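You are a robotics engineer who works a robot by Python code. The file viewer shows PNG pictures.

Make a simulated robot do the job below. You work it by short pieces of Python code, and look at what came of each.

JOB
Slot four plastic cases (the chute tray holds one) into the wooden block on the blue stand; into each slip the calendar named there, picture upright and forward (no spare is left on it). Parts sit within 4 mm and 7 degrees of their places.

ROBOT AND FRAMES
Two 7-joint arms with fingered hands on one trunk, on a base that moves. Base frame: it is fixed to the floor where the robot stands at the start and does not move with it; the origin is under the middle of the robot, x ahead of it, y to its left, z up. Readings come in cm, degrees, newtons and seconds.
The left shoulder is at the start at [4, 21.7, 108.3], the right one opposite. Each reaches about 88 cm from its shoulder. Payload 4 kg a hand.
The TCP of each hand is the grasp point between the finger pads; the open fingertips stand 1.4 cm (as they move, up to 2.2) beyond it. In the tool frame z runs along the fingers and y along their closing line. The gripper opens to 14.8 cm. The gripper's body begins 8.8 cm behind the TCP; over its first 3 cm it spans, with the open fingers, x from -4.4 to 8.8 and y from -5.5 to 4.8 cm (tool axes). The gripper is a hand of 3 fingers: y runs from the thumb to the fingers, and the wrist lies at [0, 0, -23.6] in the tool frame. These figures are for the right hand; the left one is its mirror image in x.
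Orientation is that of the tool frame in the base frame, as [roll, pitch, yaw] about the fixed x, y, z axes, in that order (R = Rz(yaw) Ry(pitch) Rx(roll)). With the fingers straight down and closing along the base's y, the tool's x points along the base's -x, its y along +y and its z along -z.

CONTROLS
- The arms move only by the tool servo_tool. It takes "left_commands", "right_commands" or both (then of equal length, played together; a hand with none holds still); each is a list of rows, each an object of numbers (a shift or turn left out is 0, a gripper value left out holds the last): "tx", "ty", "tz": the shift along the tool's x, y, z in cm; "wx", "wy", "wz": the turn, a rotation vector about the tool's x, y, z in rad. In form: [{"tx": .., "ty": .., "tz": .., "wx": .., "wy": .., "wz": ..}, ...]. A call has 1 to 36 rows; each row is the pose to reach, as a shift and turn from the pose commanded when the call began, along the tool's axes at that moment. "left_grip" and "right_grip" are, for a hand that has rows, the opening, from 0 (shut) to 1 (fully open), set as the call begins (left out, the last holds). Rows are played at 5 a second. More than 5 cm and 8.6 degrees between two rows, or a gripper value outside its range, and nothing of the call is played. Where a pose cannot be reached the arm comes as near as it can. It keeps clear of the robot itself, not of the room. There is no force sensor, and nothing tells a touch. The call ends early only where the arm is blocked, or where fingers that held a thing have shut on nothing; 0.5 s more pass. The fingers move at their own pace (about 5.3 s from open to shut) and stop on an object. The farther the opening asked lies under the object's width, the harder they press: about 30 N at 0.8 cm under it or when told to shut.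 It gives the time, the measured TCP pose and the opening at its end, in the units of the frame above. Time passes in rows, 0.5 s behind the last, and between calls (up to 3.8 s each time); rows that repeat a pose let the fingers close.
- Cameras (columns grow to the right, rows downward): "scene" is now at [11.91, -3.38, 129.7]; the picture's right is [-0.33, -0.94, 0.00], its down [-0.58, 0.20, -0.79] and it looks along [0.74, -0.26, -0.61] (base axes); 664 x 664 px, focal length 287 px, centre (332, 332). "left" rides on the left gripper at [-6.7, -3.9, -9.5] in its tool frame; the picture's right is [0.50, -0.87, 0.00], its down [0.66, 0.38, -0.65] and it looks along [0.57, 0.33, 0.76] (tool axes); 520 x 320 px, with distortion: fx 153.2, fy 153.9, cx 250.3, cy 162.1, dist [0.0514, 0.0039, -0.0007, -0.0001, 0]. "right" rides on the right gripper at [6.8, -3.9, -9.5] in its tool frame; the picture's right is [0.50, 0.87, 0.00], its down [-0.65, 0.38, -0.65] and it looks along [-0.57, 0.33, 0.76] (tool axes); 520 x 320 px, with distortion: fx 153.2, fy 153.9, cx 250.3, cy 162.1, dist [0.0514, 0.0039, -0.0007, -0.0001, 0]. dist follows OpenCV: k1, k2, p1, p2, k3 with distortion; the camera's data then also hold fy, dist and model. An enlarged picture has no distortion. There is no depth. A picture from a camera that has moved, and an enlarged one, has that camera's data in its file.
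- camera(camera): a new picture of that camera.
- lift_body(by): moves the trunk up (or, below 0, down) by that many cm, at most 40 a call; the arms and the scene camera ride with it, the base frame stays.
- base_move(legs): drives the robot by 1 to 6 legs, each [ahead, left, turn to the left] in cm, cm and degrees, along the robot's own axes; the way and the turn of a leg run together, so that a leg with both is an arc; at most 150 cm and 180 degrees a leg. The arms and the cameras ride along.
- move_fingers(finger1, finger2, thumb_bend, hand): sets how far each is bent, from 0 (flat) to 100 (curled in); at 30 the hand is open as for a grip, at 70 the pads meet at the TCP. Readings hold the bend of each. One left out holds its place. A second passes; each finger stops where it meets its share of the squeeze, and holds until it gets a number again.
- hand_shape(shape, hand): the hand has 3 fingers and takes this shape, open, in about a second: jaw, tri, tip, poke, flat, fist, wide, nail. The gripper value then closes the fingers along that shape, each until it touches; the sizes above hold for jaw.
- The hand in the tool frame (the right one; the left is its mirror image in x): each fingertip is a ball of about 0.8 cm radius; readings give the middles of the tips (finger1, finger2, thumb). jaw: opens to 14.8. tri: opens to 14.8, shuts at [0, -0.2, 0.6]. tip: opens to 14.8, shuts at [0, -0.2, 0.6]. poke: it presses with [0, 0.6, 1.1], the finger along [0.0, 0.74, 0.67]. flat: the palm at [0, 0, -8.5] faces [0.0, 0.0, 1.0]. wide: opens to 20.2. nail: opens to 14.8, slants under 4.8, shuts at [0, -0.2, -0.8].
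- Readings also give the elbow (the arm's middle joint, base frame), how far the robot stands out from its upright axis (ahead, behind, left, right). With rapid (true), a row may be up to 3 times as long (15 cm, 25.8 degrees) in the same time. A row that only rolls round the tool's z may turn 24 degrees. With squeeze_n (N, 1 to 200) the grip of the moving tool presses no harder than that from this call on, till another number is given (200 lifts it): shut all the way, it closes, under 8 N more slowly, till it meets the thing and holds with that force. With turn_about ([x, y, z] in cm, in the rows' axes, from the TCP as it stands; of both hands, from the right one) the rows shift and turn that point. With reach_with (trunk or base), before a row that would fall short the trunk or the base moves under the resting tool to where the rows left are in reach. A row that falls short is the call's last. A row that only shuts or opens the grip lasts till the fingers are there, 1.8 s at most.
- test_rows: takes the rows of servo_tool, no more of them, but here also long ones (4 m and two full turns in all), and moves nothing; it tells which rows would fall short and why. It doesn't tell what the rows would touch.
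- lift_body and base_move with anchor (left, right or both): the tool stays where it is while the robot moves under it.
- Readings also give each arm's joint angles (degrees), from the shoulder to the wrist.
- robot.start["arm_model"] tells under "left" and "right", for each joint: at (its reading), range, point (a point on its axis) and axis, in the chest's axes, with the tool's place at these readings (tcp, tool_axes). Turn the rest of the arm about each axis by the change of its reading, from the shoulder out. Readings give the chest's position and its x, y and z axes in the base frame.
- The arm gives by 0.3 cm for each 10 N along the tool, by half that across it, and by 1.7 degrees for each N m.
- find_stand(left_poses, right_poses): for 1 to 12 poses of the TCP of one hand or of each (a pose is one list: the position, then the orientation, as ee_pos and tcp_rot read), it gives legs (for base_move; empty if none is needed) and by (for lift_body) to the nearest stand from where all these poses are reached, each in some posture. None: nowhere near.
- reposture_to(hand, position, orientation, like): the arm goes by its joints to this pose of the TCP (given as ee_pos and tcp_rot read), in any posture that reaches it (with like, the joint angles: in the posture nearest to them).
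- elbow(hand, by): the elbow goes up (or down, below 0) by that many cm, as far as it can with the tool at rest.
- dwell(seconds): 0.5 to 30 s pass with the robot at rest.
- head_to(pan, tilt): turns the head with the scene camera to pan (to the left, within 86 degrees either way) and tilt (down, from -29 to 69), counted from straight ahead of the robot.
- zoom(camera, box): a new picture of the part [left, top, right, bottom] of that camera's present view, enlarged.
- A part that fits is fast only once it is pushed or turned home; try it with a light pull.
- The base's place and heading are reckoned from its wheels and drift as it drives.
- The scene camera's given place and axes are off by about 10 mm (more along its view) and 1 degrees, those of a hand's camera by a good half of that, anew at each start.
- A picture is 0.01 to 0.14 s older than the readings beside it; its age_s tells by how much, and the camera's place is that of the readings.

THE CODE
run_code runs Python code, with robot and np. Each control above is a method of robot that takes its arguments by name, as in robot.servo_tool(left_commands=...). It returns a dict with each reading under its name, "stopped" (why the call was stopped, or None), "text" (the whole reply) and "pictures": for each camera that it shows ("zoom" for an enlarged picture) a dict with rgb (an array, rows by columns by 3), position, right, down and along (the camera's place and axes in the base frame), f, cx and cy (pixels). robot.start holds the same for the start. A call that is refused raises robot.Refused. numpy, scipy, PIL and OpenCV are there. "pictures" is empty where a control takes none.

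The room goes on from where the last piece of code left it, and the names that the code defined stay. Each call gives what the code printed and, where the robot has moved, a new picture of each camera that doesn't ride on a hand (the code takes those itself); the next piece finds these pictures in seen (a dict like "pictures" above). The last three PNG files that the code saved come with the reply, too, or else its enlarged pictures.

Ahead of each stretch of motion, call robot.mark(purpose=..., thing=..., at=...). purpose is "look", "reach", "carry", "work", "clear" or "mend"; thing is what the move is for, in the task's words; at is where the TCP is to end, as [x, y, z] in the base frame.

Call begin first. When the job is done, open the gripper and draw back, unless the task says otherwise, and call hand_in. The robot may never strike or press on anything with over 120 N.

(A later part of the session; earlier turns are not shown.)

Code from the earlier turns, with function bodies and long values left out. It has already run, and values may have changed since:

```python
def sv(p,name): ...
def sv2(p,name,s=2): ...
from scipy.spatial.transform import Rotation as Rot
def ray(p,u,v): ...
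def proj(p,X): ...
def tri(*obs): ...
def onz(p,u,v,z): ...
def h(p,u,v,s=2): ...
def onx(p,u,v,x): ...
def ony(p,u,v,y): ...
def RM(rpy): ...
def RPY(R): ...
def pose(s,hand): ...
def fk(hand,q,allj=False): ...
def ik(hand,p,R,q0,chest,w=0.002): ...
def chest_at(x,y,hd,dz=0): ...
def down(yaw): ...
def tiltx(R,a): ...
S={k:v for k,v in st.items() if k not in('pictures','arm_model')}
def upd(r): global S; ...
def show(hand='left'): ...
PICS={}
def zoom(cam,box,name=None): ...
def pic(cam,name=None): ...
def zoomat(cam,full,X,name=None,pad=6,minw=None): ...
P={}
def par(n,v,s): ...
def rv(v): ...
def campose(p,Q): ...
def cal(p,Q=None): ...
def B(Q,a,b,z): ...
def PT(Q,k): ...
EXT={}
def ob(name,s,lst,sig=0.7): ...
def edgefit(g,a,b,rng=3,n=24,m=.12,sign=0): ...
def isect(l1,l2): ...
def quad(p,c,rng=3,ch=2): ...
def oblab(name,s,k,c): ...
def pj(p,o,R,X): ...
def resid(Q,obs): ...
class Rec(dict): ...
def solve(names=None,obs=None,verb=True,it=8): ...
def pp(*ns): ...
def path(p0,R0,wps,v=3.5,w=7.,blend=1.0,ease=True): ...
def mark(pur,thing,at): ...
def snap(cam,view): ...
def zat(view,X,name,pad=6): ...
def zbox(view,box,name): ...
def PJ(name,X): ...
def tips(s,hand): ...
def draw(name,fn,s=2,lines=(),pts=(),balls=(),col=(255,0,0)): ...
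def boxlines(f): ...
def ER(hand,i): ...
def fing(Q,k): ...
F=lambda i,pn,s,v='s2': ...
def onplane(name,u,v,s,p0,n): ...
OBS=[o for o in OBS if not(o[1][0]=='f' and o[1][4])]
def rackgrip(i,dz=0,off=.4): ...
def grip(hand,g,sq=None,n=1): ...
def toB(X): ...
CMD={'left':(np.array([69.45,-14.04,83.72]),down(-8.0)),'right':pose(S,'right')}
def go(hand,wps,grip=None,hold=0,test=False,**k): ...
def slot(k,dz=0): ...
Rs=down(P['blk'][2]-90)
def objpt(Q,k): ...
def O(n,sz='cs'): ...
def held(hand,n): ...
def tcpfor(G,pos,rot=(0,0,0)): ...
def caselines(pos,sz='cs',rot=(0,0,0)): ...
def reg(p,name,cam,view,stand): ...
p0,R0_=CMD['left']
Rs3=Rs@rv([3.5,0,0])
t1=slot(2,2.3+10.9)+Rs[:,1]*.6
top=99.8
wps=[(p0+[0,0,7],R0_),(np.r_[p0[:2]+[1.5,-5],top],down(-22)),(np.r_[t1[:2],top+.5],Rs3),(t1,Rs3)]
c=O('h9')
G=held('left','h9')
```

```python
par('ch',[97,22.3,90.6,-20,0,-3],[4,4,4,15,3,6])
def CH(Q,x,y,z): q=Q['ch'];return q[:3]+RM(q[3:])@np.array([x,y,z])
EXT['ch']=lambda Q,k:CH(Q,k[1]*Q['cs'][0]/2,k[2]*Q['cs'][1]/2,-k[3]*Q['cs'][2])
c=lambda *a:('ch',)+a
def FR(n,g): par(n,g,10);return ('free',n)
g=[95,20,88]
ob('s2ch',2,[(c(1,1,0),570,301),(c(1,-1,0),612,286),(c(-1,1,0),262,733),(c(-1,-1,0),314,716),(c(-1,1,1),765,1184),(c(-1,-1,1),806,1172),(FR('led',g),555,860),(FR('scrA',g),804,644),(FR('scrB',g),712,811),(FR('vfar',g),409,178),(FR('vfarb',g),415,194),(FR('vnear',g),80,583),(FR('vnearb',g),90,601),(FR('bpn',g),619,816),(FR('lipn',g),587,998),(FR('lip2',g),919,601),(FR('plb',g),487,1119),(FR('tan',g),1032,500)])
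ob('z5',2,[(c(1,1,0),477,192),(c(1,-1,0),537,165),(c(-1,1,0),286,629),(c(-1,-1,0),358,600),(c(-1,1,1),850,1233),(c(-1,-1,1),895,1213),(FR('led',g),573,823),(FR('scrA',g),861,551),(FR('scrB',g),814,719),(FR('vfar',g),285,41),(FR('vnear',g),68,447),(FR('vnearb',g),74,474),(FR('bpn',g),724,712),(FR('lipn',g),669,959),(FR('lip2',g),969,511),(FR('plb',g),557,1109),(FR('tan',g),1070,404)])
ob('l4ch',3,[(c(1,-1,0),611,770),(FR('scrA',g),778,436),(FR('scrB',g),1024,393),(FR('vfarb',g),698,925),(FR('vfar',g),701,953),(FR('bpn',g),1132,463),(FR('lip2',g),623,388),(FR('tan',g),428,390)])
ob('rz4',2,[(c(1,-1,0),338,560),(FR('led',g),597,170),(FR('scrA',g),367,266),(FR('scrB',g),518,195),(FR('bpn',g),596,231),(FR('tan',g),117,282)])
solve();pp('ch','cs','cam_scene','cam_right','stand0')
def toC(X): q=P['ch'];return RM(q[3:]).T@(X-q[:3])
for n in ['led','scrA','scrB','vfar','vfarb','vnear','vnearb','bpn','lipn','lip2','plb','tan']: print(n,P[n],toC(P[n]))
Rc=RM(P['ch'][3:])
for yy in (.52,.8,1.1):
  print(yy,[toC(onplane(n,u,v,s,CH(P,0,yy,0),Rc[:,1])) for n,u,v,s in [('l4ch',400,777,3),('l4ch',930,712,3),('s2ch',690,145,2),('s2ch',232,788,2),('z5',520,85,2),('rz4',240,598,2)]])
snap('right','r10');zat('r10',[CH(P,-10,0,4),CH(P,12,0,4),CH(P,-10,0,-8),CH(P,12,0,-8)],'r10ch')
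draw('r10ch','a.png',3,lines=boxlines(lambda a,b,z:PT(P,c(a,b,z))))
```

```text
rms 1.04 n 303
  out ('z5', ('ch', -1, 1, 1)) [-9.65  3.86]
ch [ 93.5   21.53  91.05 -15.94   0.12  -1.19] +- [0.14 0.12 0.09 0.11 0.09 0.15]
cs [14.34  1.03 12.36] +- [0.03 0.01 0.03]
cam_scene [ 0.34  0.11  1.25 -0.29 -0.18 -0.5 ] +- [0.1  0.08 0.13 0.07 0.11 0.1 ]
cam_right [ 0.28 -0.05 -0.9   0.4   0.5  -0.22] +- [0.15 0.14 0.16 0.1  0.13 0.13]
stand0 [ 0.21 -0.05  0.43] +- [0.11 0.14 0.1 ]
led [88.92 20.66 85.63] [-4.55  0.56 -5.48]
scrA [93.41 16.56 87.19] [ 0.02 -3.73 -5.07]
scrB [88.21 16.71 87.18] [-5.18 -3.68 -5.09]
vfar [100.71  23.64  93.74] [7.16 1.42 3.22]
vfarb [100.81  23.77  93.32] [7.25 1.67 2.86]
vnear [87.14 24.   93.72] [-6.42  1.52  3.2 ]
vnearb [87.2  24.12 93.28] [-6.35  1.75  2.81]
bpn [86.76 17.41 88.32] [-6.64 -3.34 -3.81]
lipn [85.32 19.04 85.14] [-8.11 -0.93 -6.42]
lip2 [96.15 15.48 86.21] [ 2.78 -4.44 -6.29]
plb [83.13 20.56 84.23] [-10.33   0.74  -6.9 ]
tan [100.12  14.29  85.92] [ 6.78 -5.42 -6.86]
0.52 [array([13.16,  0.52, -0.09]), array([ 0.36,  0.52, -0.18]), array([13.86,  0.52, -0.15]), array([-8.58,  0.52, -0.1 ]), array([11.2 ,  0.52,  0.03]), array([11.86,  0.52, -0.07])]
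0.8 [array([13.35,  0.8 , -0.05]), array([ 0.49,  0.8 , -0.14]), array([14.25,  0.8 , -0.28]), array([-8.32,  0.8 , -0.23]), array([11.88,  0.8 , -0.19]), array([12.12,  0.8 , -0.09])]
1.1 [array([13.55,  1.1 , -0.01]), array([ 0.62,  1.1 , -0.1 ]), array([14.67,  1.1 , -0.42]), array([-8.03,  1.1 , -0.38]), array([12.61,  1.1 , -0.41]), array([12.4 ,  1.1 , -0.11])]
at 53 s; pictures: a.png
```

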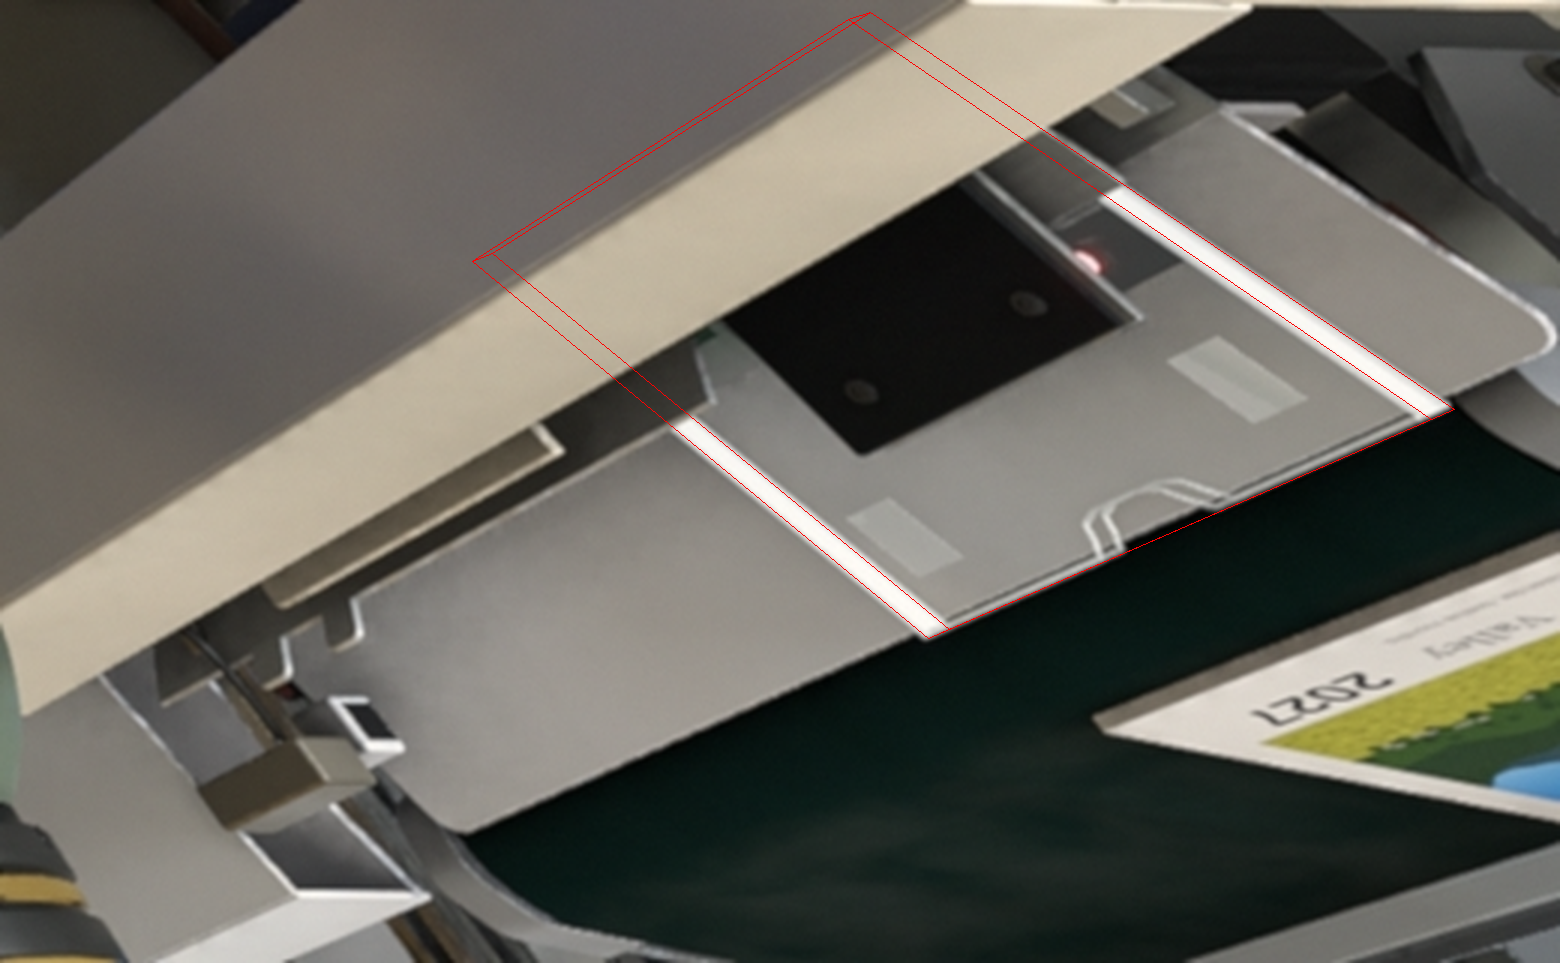

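```python
OBS=[o for o in OBS if not(o[0]=='z5' and o[1]==('ch',-1,1,1))]
c=lambda *a:('ch',)+a
ob('r10ch',3,[(c(1,-1,0),927,640),(c(-1,-1,0),1426,419),(('free','scrA'),861,391),(('free','scrB'),1028,303),(('free','vfar'),1106,733),(('free','bpn'),1143,318),(('free','tan'),564,451)])
solve();pp('ch')
def chpose(phi,tipy,tipz,ty=4.55,tz=-0.9,dx=0):
    Rc=RM(P['ch'][3:]);s,c_=np.sin(np.radians(phi)),np.cos(np.radians(phi))
    z=np.array([0,s,-c_]);y=np.array([0,-c_,-s]);R=Rc@np.array([np.cross(y,z),y,z]).T
    return CH(P,dx,tipy,tipz)-R@[0,ty,tz],R
def rows_from(hand,poses):
    p0,R0=CMD[hand];return [dict(zip(('tx','ty','tz','wx','wy','wz'),map(float,np.r_[R0.T@(p-p0),Rot.from_matrix(R0.T@R).as_rotvec()]))) for p,R in poses]
def play(hand,poses,grip=None,test=False,**kw):
    rows=rows_from(hand,poses)
    if test: print(len(rows),robot.test_rows(**{hand+'_commands':rows})['text']);return
    kw[hand+'_commands']=rows
    if grip is not None: kw[hand+'_grip']=float(grip)
    r=upd(robot.servo_tool(**kw));CMD[hand]=poses[-1];p,R=pose(S,hand)
    if r.get('stopped') or np.linalg.norm(p-poses[-1][0])>1: print(r['text'][:600])
    print(len(rows),'rows; at',p,S[hand+'_tcp_rot'],'err',p-poses[-1][0],np.degrees(Rot.from_matrix(R@poses[-1][1].T).as_rotvec()),'w',S[hand+'_grip_width'],S[hand+'_fingertips']);return r
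pre=chpose(60,-5,1.5);gp=chpose(60,0,-2);print(pre[0],RPY(pre[1]),gp[0])
p0,R0_=CMD['left']
def swingtwist(R0,R1,extra):
    a=np.cross(R0[:,2],R1[:,2]);ang=np.arctan2(np.linalg.norm(a),R0[:,2]@R1[:,2]);sw=a/np.linalg.norm(a)*ang
    tw=Rot.from_matrix((Rot.from_rotvec(sw).as_matrix()@R0).T@R1).as_rotvec()[2]+np.radians(extra);print('twist',np.degrees(tw))
    return lambda s,t:Rot.from_rotvec(sw*s).as_matrix()@R0@Rot.from_rotvec([0,0,tw*t]).as_matrix()
f=swingtwist(R0_,pre[1],-360)
def bez(c,s):
    c=[np.array(x,float) for x in c]
    while len(c)>1: c=[a*(1-s)+b*s for a,b in zip(c,c[1:])]
    return c[0]
up=[(p0+[0,0,z],R0_) for z in (1.2,3,5)]
N=36;sp=np.ones(N);sp[[0,-1]]=.5;sp[[1,-2]]=.85;ss=np.cumsum(sp)/sp.sum()
trav=[(bez([up[-1][0],p0+[0,4,14],pre[0]+[-6,-14,7],pre[0]],s),f(s,s)) for s in ss]
print(max(np.degrees(Rot.from_matrix(a[1].T@b[1]).magnitude()) for a,b in zip(trav,trav[1:])))
def chest(): return np.array(S['chest position']),np.array(S['chest axes']).T
q=np.array(S['left_joint angles'])
for i,(p,R) in enumerate(up+trav+[gp,chpose(60,0,5)]):
    q,e,el=ik('left',p,R,q,chest())
    if i%4==2 or i>37: print(i,p,q.round(0),round(e,2),el.round(0))
play('left',up[-1:]+trav[1::2]+[gp,chpose(60,0,5)],test=True)
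```

```text
rms 0.85 n 309
ch [ 93.51  21.55  91.05 -15.78   0.09  -1.18] +- [0.13 0.12 0.09 0.11 0.08 0.15]
[93.51 21.04 96.38] [-135.78    0.09   -1.18] [93.58 24.9  91.65]
twist -279.463643537072
8.155777690084676
2 [ 79.59 -32.19  92.69] [ 109.   22. -108.   80. -100.  100. -138.] 0.0 [ 74.  -5. 118.]
6 [ 79.8 -30.2  95.1] [ 113.   22. -110.   79.  -99.  106. -115.] 0.0 [ 74.  -5. 121.]
10 [ 80.56 -25.94  97.42] [ 117.   24. -114.   80. -101.  113.  -89.] 0.0 [ 73.  -3. 123.]
14 [ 81.79 -20.08  99.13] [ 120.   29. -117.   83. -105.  120.  -64.] 0.0 [ 73.   0. 124.]
18 [ 83.39 -13.09 100.22] [ 124.   35. -121.   86. -112.  127.  -40.] 0.0 [ 73.   5. 125.]
22 [ 85.27  -5.46 100.69] [ 127.   41. -126.   88. -120.  133.  -18.] 0.0 [ 72.   9. 124.]
26 [ 87.35   2.32 100.51] [ 130.   47. -131.   89. -131.  137.    4.] 0.0 [ 71.  13. 124.]
30 [89.53  9.78 99.67] [ 131.   53. -136.   87. -141.  139.   27.] 0.0 [ 70.  16. 122.]
34 [91.73 16.44 98.16] [ 130.   57. -139.   84. -149.  137.   53.] 0.0 [ 70.  19. 120.]
38 [93.51 21.04 96.38] [ 126.   60. -139.   79. -153.  133.   78.] 0.0 [ 70.  20. 118.]
39 [93.58 24.9  91.65] [ 120.   65. -137.   79. -154.  126.   81.] 0.0 [ 70.  22. 115.]
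40 [93.63 26.8  98.39] [ 132.   65. -141.   76. -158.  133.   69.] 0.0 [ 68.  23. 118.]
21 left hand would fall short: row 13, 14, 15, 16, 17, 18, 19, 20, 21 (row 13: joint 3, 7 at its end (1 is at the shoulder); short by 2.1 cm and 175.0 degrees; another posture of the arm reaches the last pose; with reach_with the robot looks for a place from which the rows are in reach)
left fingertips at the last pose, as now bent (base frame): [[92.6, 26.9, 97.8], [93.9, 27.0, 97.7], [93.4, 28.6, 99.1]]
at 53 s; pictures: scene
```

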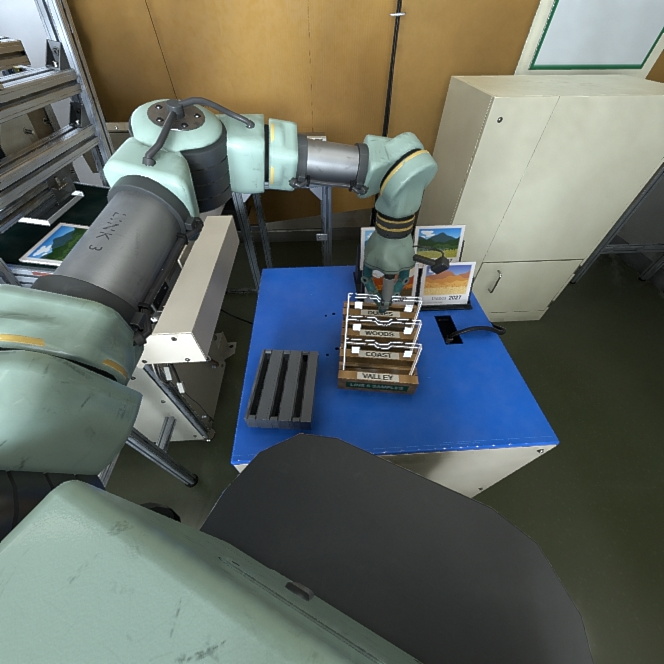

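```python
def rows_from(hand,poses):
    p0,R0=CMD[hand];out=[];prev=np.zeros(3)
    for p,R in poses:
        w=Rot.from_matrix(R0.T@R).as_rotvec();n=np.linalg.norm(w)
        if n>1e-6:
            w2=w*(n-2*np.pi)/n
            if np.linalg.norm(w2-prev)<np.linalg.norm(w-prev): w=w2
        prev=w;out.append(dict(zip(('tx','ty','tz','wx','wy','wz'),map(float,np.r_[R0.T@(p-p0),w]))))
    return out
play('left',up[-1:]+trav[1::2]+[gp,chpose(60,0,5)],test=True)
```

```text
21 every row is in reach
left fingertips at the last pose, as now bent (base frame): [[92.6, 26.9, 97.8], [93.9, 27.0, 97.7], [93.4, 28.6, 99.1]]
at 53 s; pictures: scene
```

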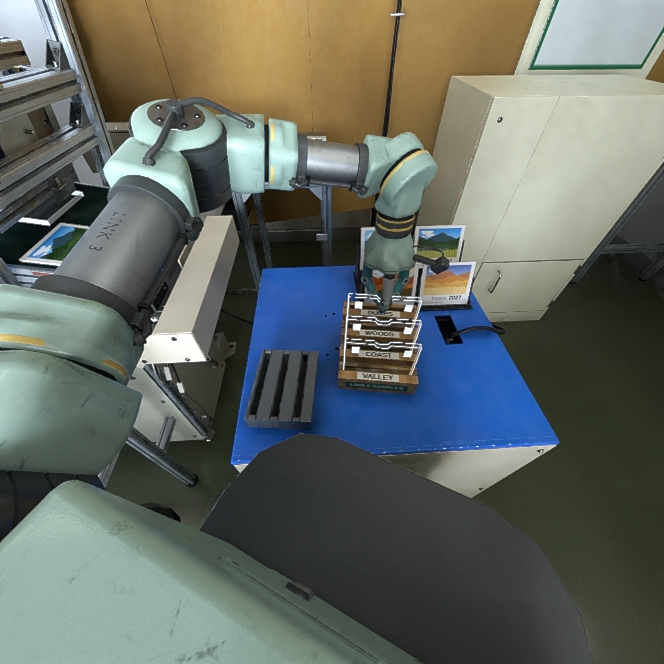

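```python
mark('clear','third plastic case',CMD['left'][0]+[0,0,5])
grip('left',0.23)
mark('reach','plastic case in the chute tray',gp[0])
r=play('left',up+trav[:8])
if not r['stopped']:
    r=play('left',trav[8:],grip=1.0)
    r=upd(robot.hand_shape(shape='wide',hand='left'));show()
sv2(snap('left','l11'),'a.png');snap('scene','s11')
zat('s11',[CH(P,-10,0,8),CH(P,12,-8,8),CH(P,-10,0,-8),CH(P,12,0,-8)],'s11ch')
c=lambda *a:('ch',)+a
draw('s11ch','b.png',2,balls=tips(S,'left'),lines=boxlines(lambda a,b,z:PT(P,c(a,b,z))))
print([toC(t) for t in tips(S,'left')])
```

```text
t 54.4 w 3.29 [61.0, 61.0, 61.0] [[-2.11, 1.21, 0.63], [2.06, 1.19, 0.59], [-0.04, -2.54, 0.6]] [79.51, -32.0, 87.87] [-177.4, 0.8, 80.9]
11 rows; at [ 80.51 -25.67  97.74] [174.4, -7.2, 139.9] err [-0.05  0.27  0.32] [-0.18 -0.18  0.16] w 3.25 [[-2.0, 1.27, 0.56], [2.06, 1.19, 0.59], [-0.04, -2.54, 0.6]]
28 rows; at [93.37 21.06 96.29] [-135.9, 0.0, -1.2] err [-0.14  0.02 -0.09] [-0.12 -0.09 -0.02] w 14.75 [[-7.11, 4.04, 0.56], [7.06, 4.08, 0.69], [0.0, -8.23, 0.6]]
{'t': 64.7, 'left_ee_pos': [93.38, 21.04, 96.31], 'left_tcp_rot': [-135.9, 0.0, -1.2], 'left_grip_width': 19.92, 'left_shape': 'wide', 'left_bend': [6.0, 5.0, 0.0], 'left_fingertips': [[-9.37, 5.55, -1.07], [9.43, 5.49, -1.16], [-0.03, -10.77, -1.29]], 'left_joint angles': [125.3, 61.8, -135.5, 80.9, -158.6, 137.5, 74.8], 'left_elbow': [69.63, 20.39, 117.51], 'robot x, y, heading': [25.74, -15.36, -29.4], 'chest position': [26.1, -15.43, 108.41], "left joints allow a turn about the tool's z of": [250.0, -100.0]}
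[array([-9.5 , -5.63,  0.65]), array([ 9.3 , -5.69,  0.77]), array([-0.17,  2.36, 14.89])]
at 65 s; pictures: scene, a.png, b.png
```

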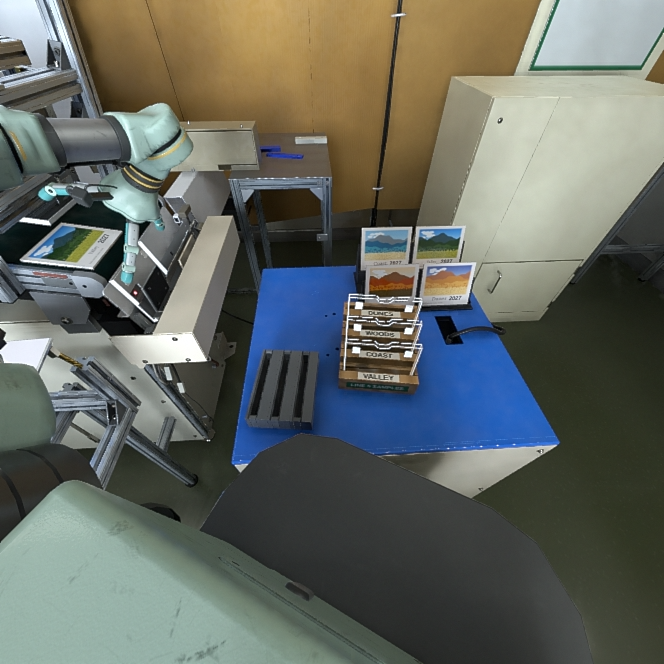

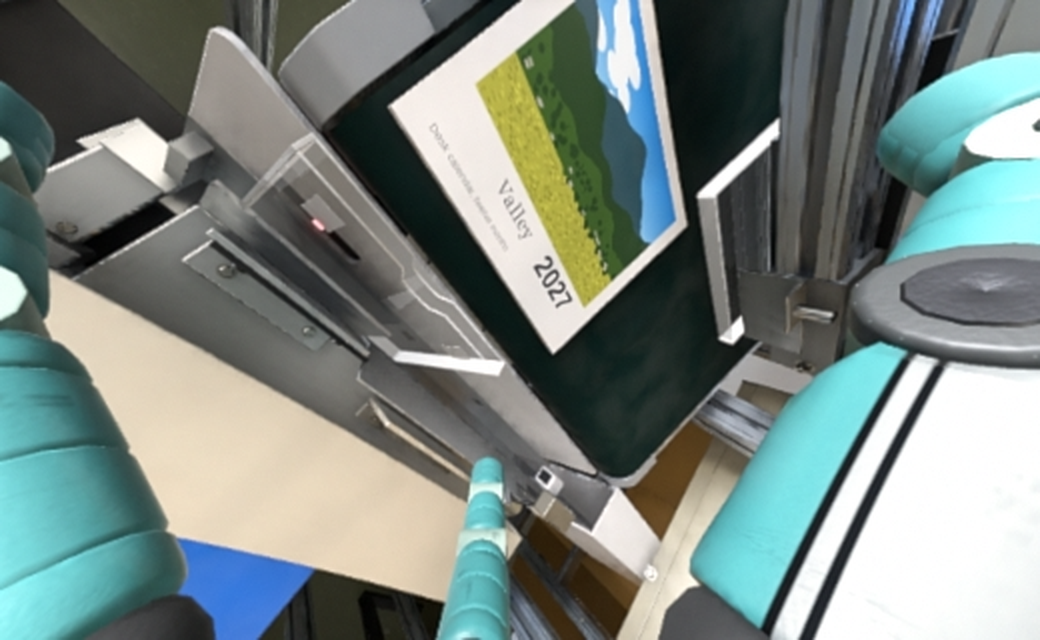

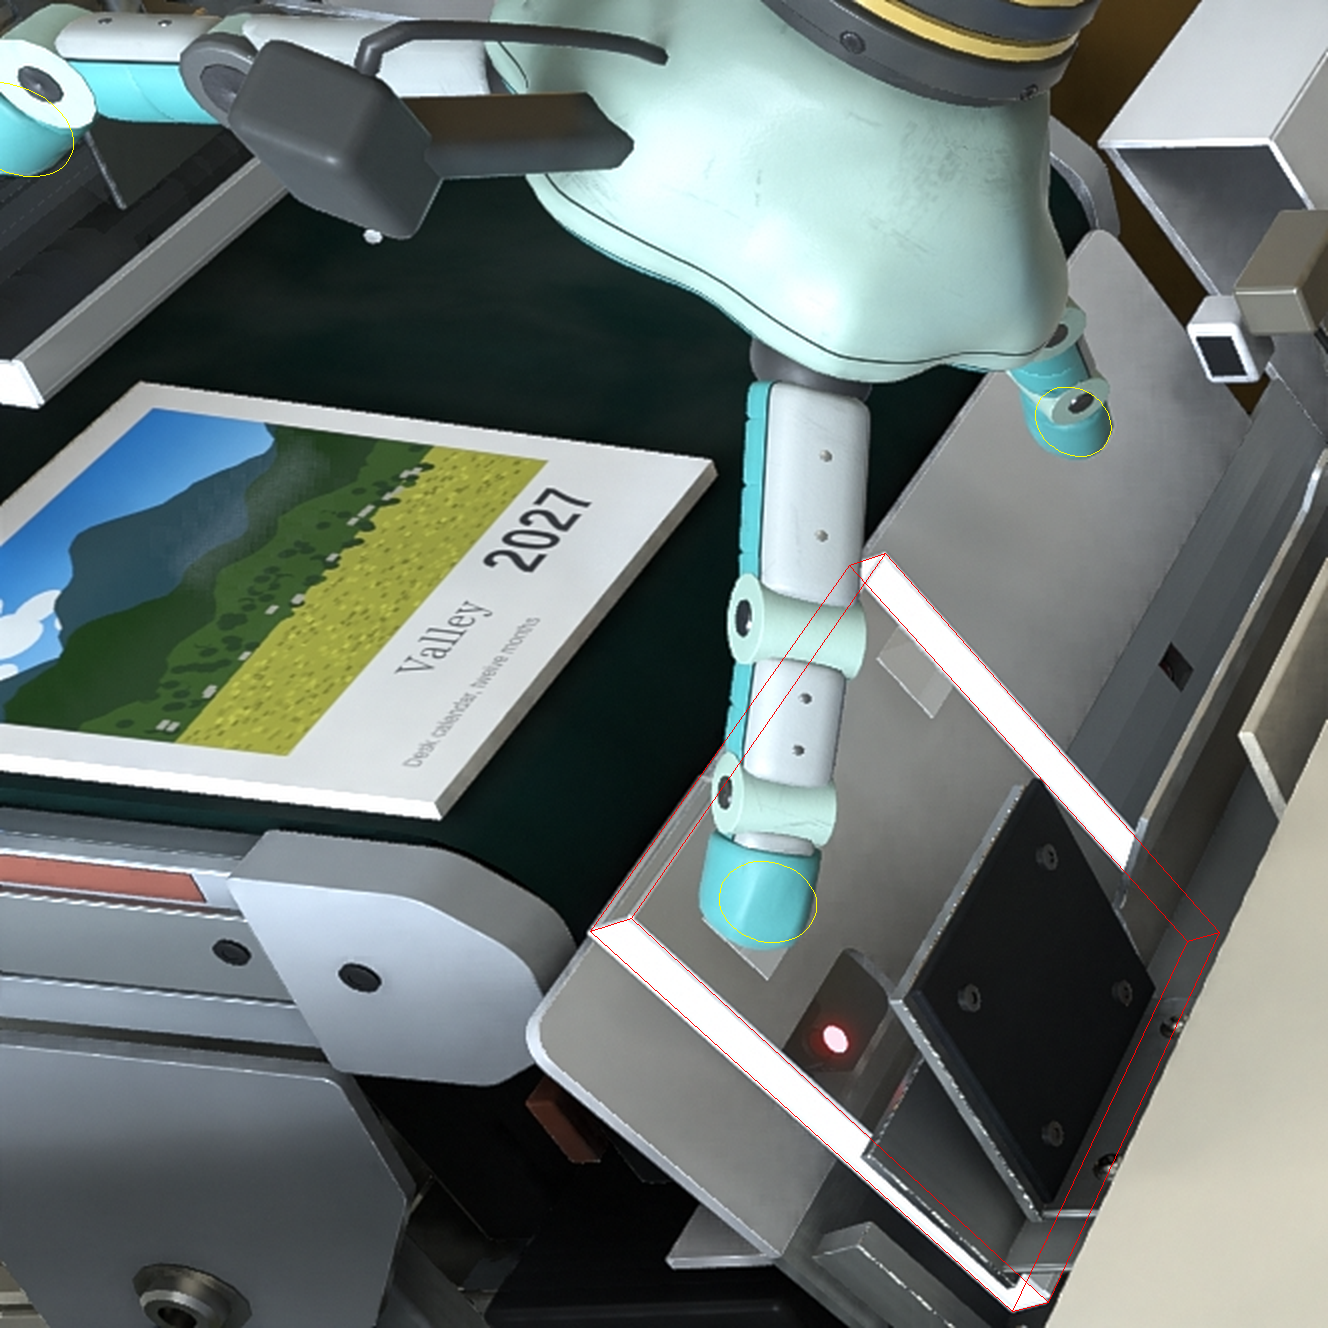

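```python
zbox('l11',[85,40,290,195],'l11a');zbox('l11',[110,50,210,115],'l11b');zbox('l11',[180,140,290,200],'l11c')
draw('l11b','a.png',3);draw('l11c','b.png',3)
draw('l11a','c.png',3,lines=boxlines(lambda a,b,z:PT(P,c(a,b,z))))
def T3(*o): return tri(*[(cal(PICS[n]),(u+.5)/s,(v+.5)/s) for n,u,v,s in o])
print('bar',T3(('l11',700,195,2),('s11ch',22,364,2)),'cal top',T3(('l11',688,223,2),('s11ch',141,381,2)))
```

```text
bar (array([99.07, 35.65, 97.24]), [0.30398838335816397, 0.30398838335819134]) cal top (array([99.98, 34.35, 96.66]), [0.06157163943116232, 0.06157163943116665])
at 65 s; pictures: a.png, b.png, c.png
```

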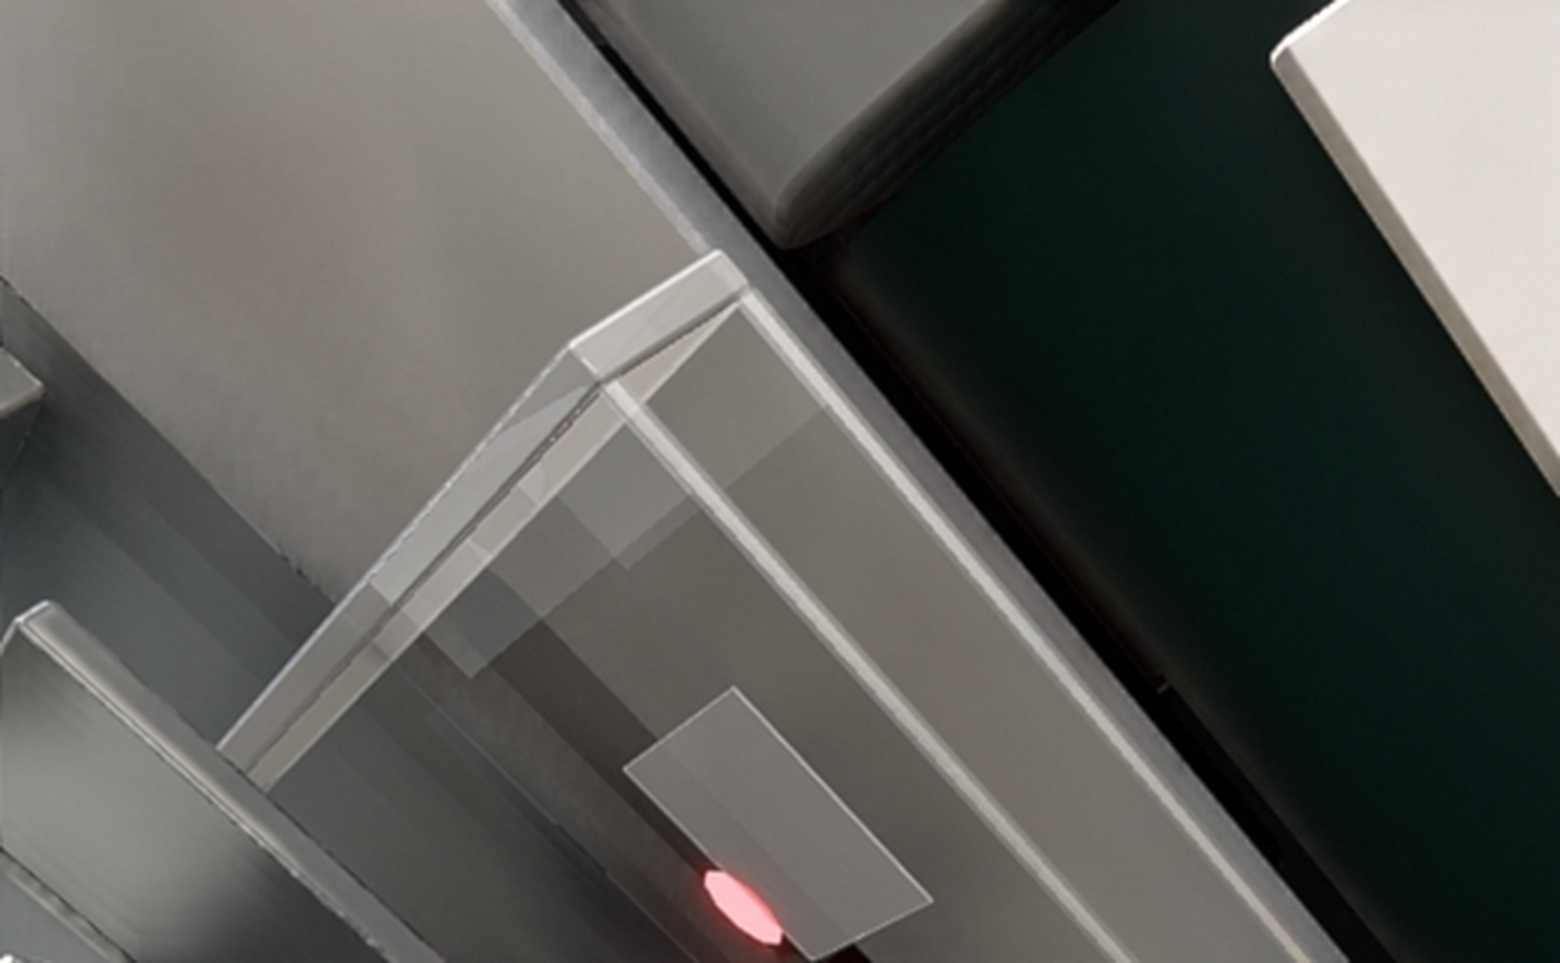

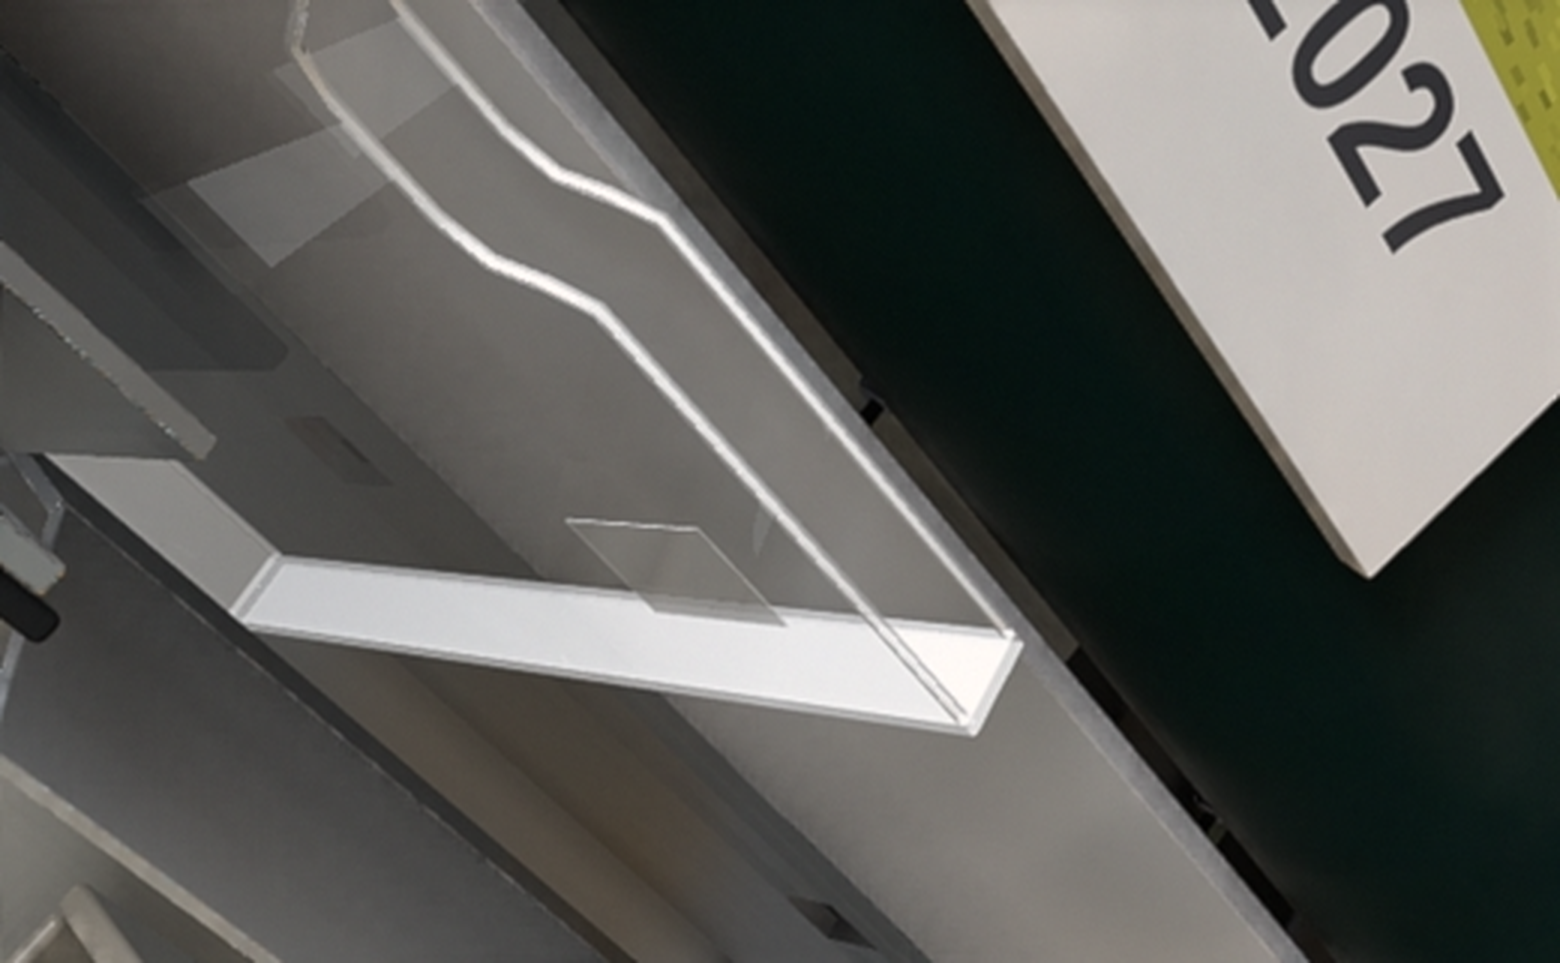

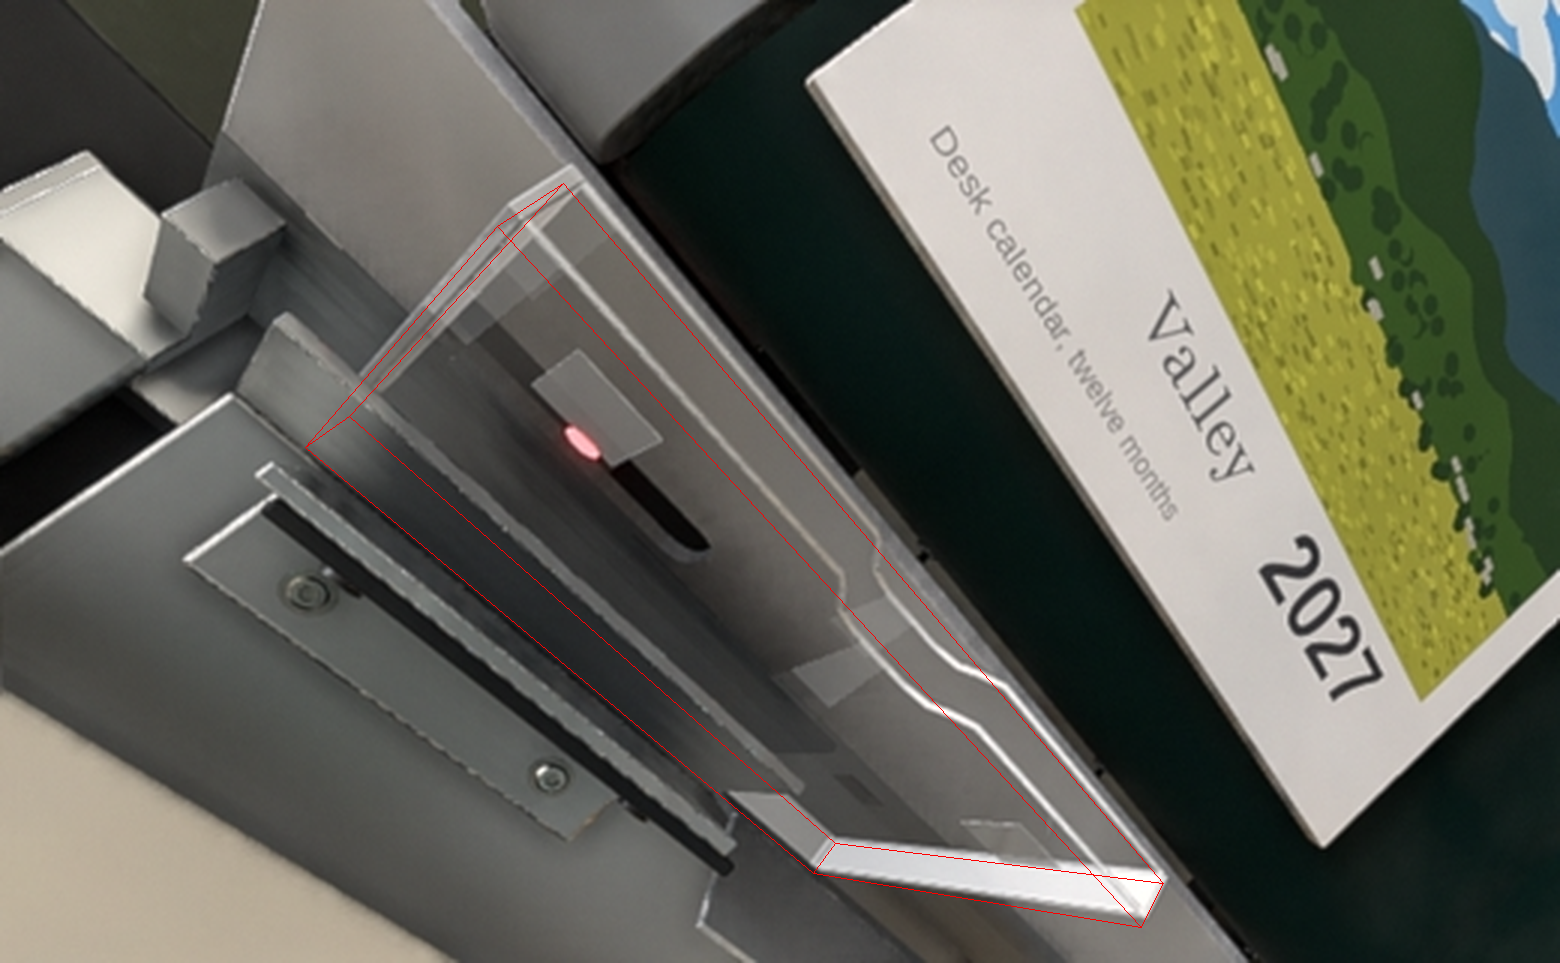

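```python
ob('l11b',3,[(c(-1,1,0),720,249),(c(-1,-1,0),567,344),(('line',c(-1,-1,0),c(-1,-1,1)),218,745),(('free','vnear'),1284,41)],1)
ob('l11c',3,[(c(1,1,0),1025,641),(c(1,-1,0),974,737),(c(1,-1,1),243,627),(('free','vfar'),1370,578)],1)
ob('s11ch',2,[(c(1,-1,0),885,553),(c(-1,1,0),590,931),(c(-1,1,1),1014,1311),(('free','vfar'),712,460),(('free','vnear'),434,802),(('free','led'),835,1039),(('free','scrA'),1046,856),(('free','scrB'),969,997)])
solve();pp('ch','cam_left','v_l11','cs','blk')
print([toC(t) for t in tips(S,'left')])
gp=chpose(60,-0.15,-2,ty=4.5,tz=0.2,dx=0.05);print(gp[0])
go('left',[gp],grip=0.89,v=1.2)
print([toC(t) for t in tips(S,'left')],S['left_bend'])
sv2(snap('left','l12'),'a.png');snap('scene','s12')
zat('s12',[CH(P,-10,0,4),CH(P,10,-4,4),CH(P,-10,0,-6),CH(P,10,0,-6)],'s12ch')
draw('s12ch','b.png',2,balls=tips(S,'left'))
zat('l12',[CH(P,7,2,2),CH(P,10,-3,2),CH(P,5,0,-6),CH(P,10,0,-6)],'l12a',15);draw('l12a','c.png',2,balls=tips(S,'left'),lines=boxlines(lambda a,b,z:PT(P,c(a,b,z))))
```

```text
rms 0.86 n 325
ch [ 93.46  21.68  91.08 -15.93   0.06  -1.17] +- [0.06 0.07 0.08 0.1  0.07 0.09]
cam_left [ 0.78  0.24  1.13 -0.2  -0.1  -0.19] +- [0.04 0.06 0.07 0.06 0.08 0.08]
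v_l11 [-0.03  0.04  0.02  0.06  0.04 -0.06] +- [0.06 0.06 0.05 0.09 0.08 0.08]
cs [14.36  1.03 12.38] +- [0.02 0.01 0.02]
blk [ 67.91 -30.11  -9.94] +- [0.04 0.04 0.08]
[array([-9.44, -5.74,  0.57]), array([ 9.36, -5.81,  0.68]), array([-0.11,  2.21, 14.83])]
[93.56 24.08 92.47]
6 rows; at [93.34 24.22 92.39] [-135.9, 0.0, -1.2] err [-0.22  0.14 -0.08] [ 0.03 -0.06 -0.03] w 17.87 [[-8.5, 4.94, -0.48], [8.5, 4.89, -0.45], [0.01, -9.88, -0.43]]
[array([-8.67, -0.8 , -2.09]), array([ 8.33, -0.76, -2.05]), array([-0.16,  6.64, 10.73])] [17.0, 16.0, 10.0]
at 66 s; pictures: scene, a.png, b.png, c.png
```

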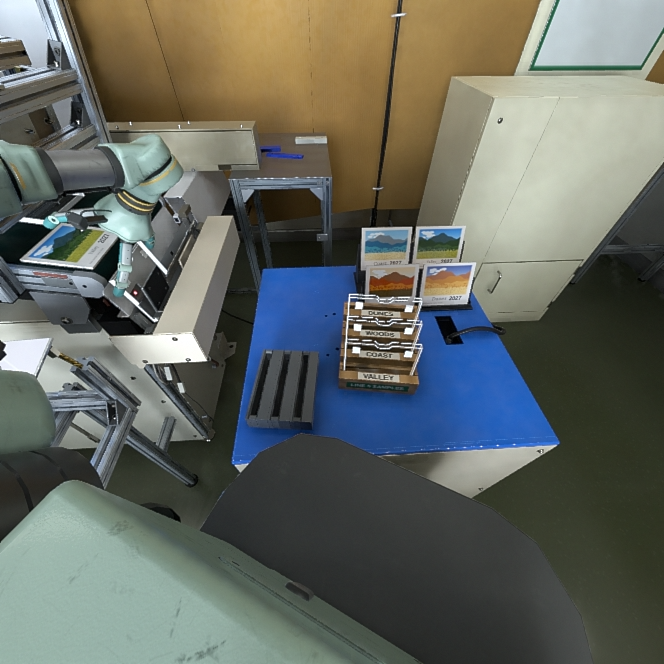

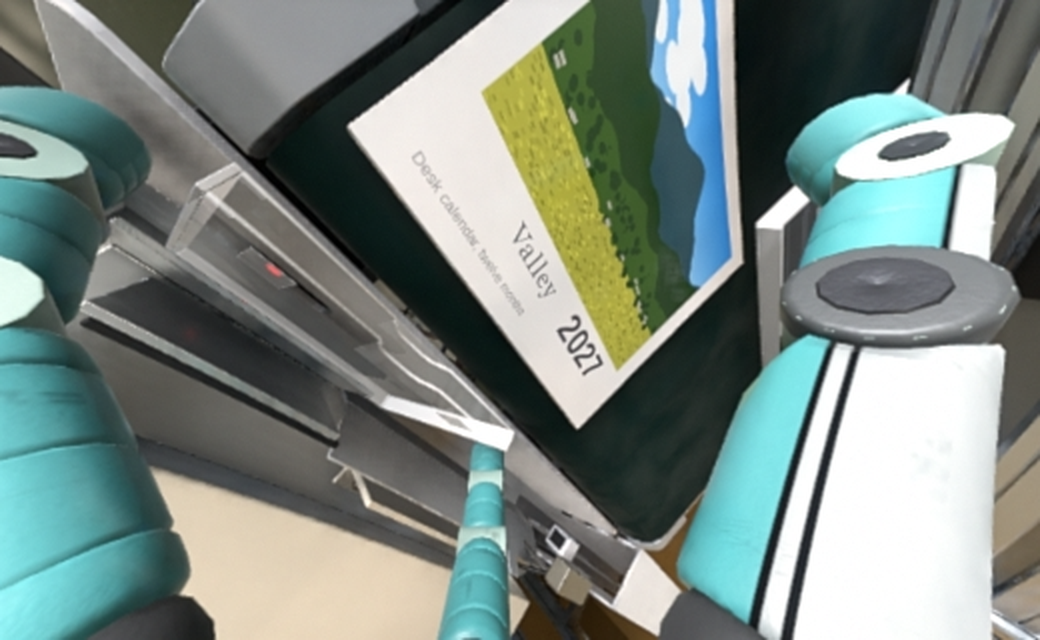

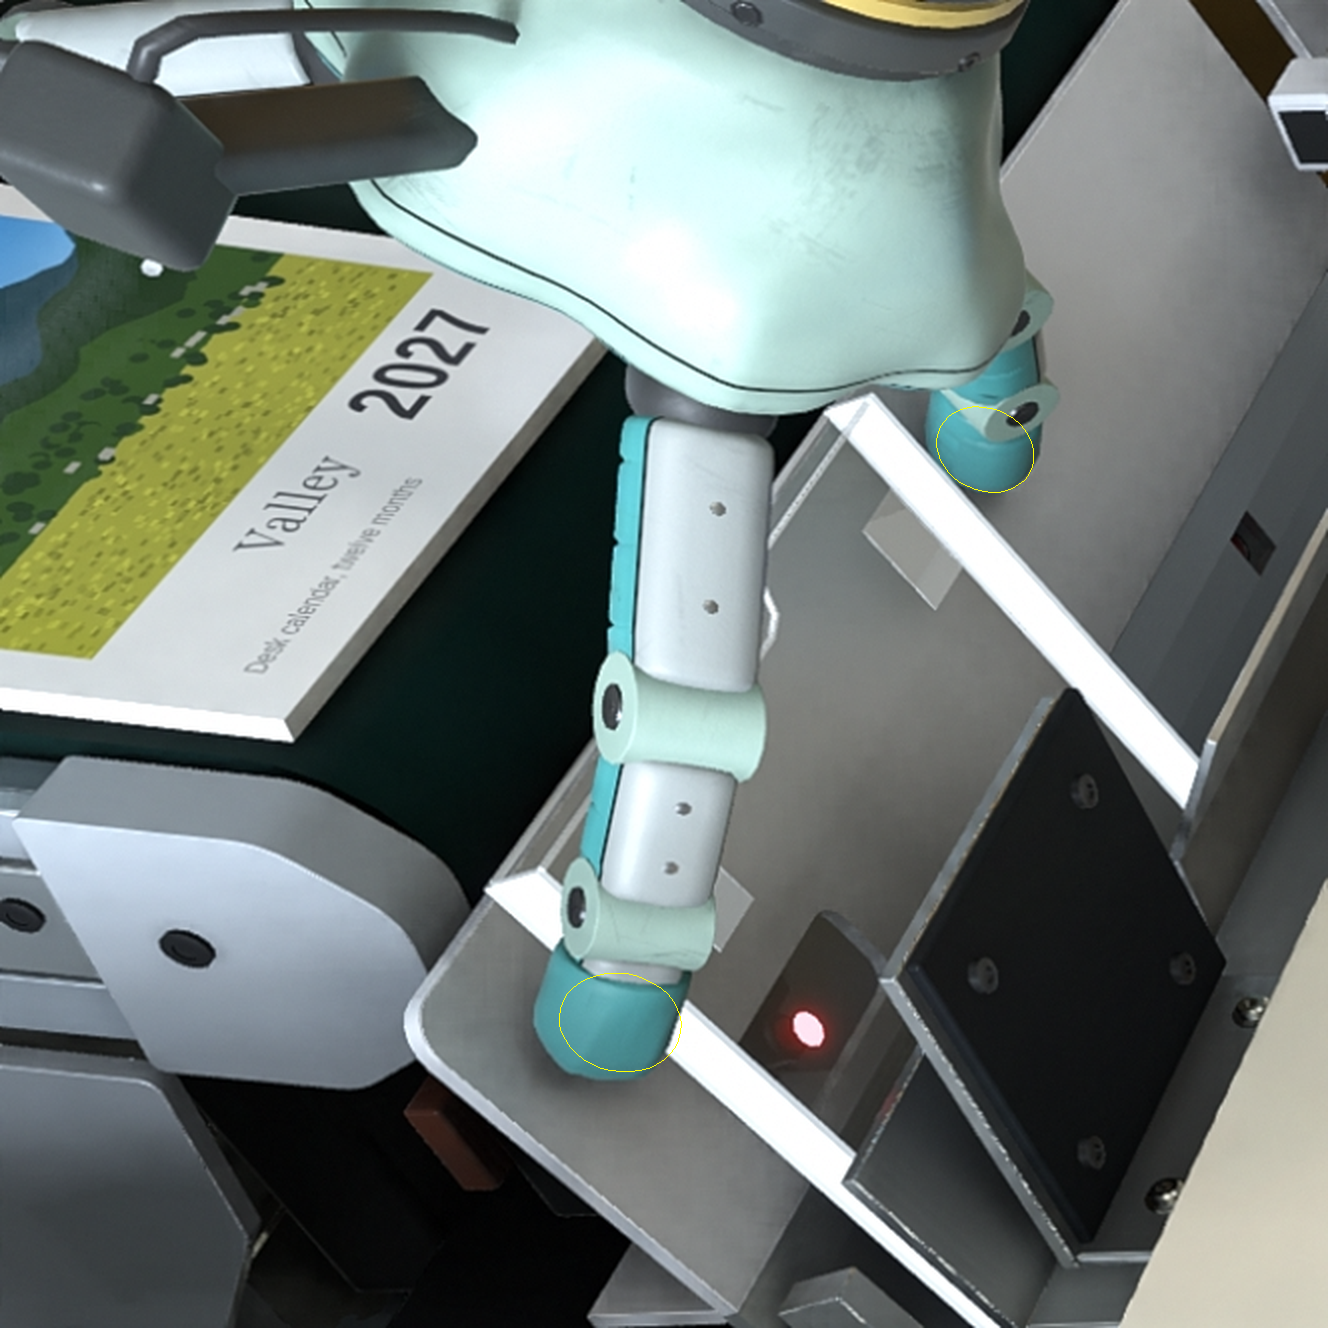

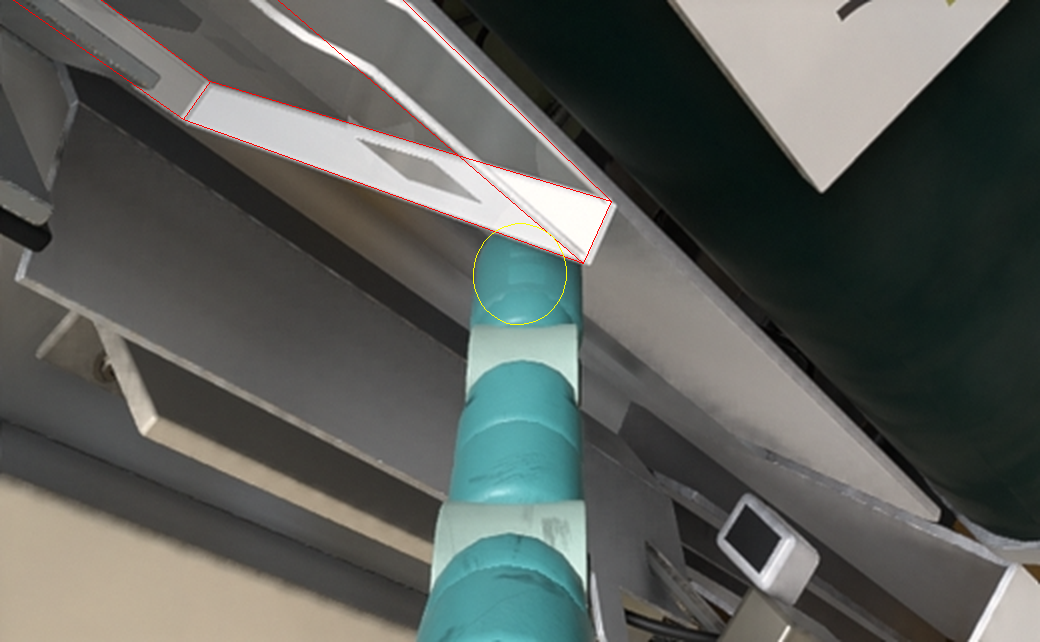

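```python
Rc=RM(P['ch'][3:]);p0,R0_=CMD['left'];g1=(p0+Rc@[.15,-.08,0],R0_)
play('left',[g1]*4,grip=0.76,squeeze_n=7)
print([toC(t) for t in tips(S,'left')],S['left_bend'])
sv2(snap('left','l13'),'a.png');snap('scene','s13')
zat('s13',[CH(P,-10,0,4),CH(P,10,-4,4),CH(P,-10,0,-6),CH(P,10,0,-6)],'s13ch')
draw('s13ch','b.png',2,balls=tips(S,'left'))
zat('l13',[CH(P,7,2,2),CH(P,10,-3,2),CH(P,5,0,-6),CH(P,10,0,-6)],'l13a',15);draw('l13a','c.png',2,balls=tips(S,'left'),lines=boxlines(lambda a,b,z:PT(P,c(a,b,z))))
```

```text
4 rows; at [93.49 23.91 92.63] [-136.2, 0.3, -1.0] err [-0.22 -0.09  0.14] [-0.27  0.24  0.17] w 16.39 [[-7.83, 4.34, 0.26], [7.88, 4.42, -0.03], [-0.08, -8.19, 0.51]]
[array([-7.85, -0.28, -1.75]), array([ 7.86, -0.5 , -1.73]), array([-0.09,  6.29,  8.92])] [24.0, 23.0, 27.0]
at 69 s; pictures: scene, a.png, b.png, c.png
```

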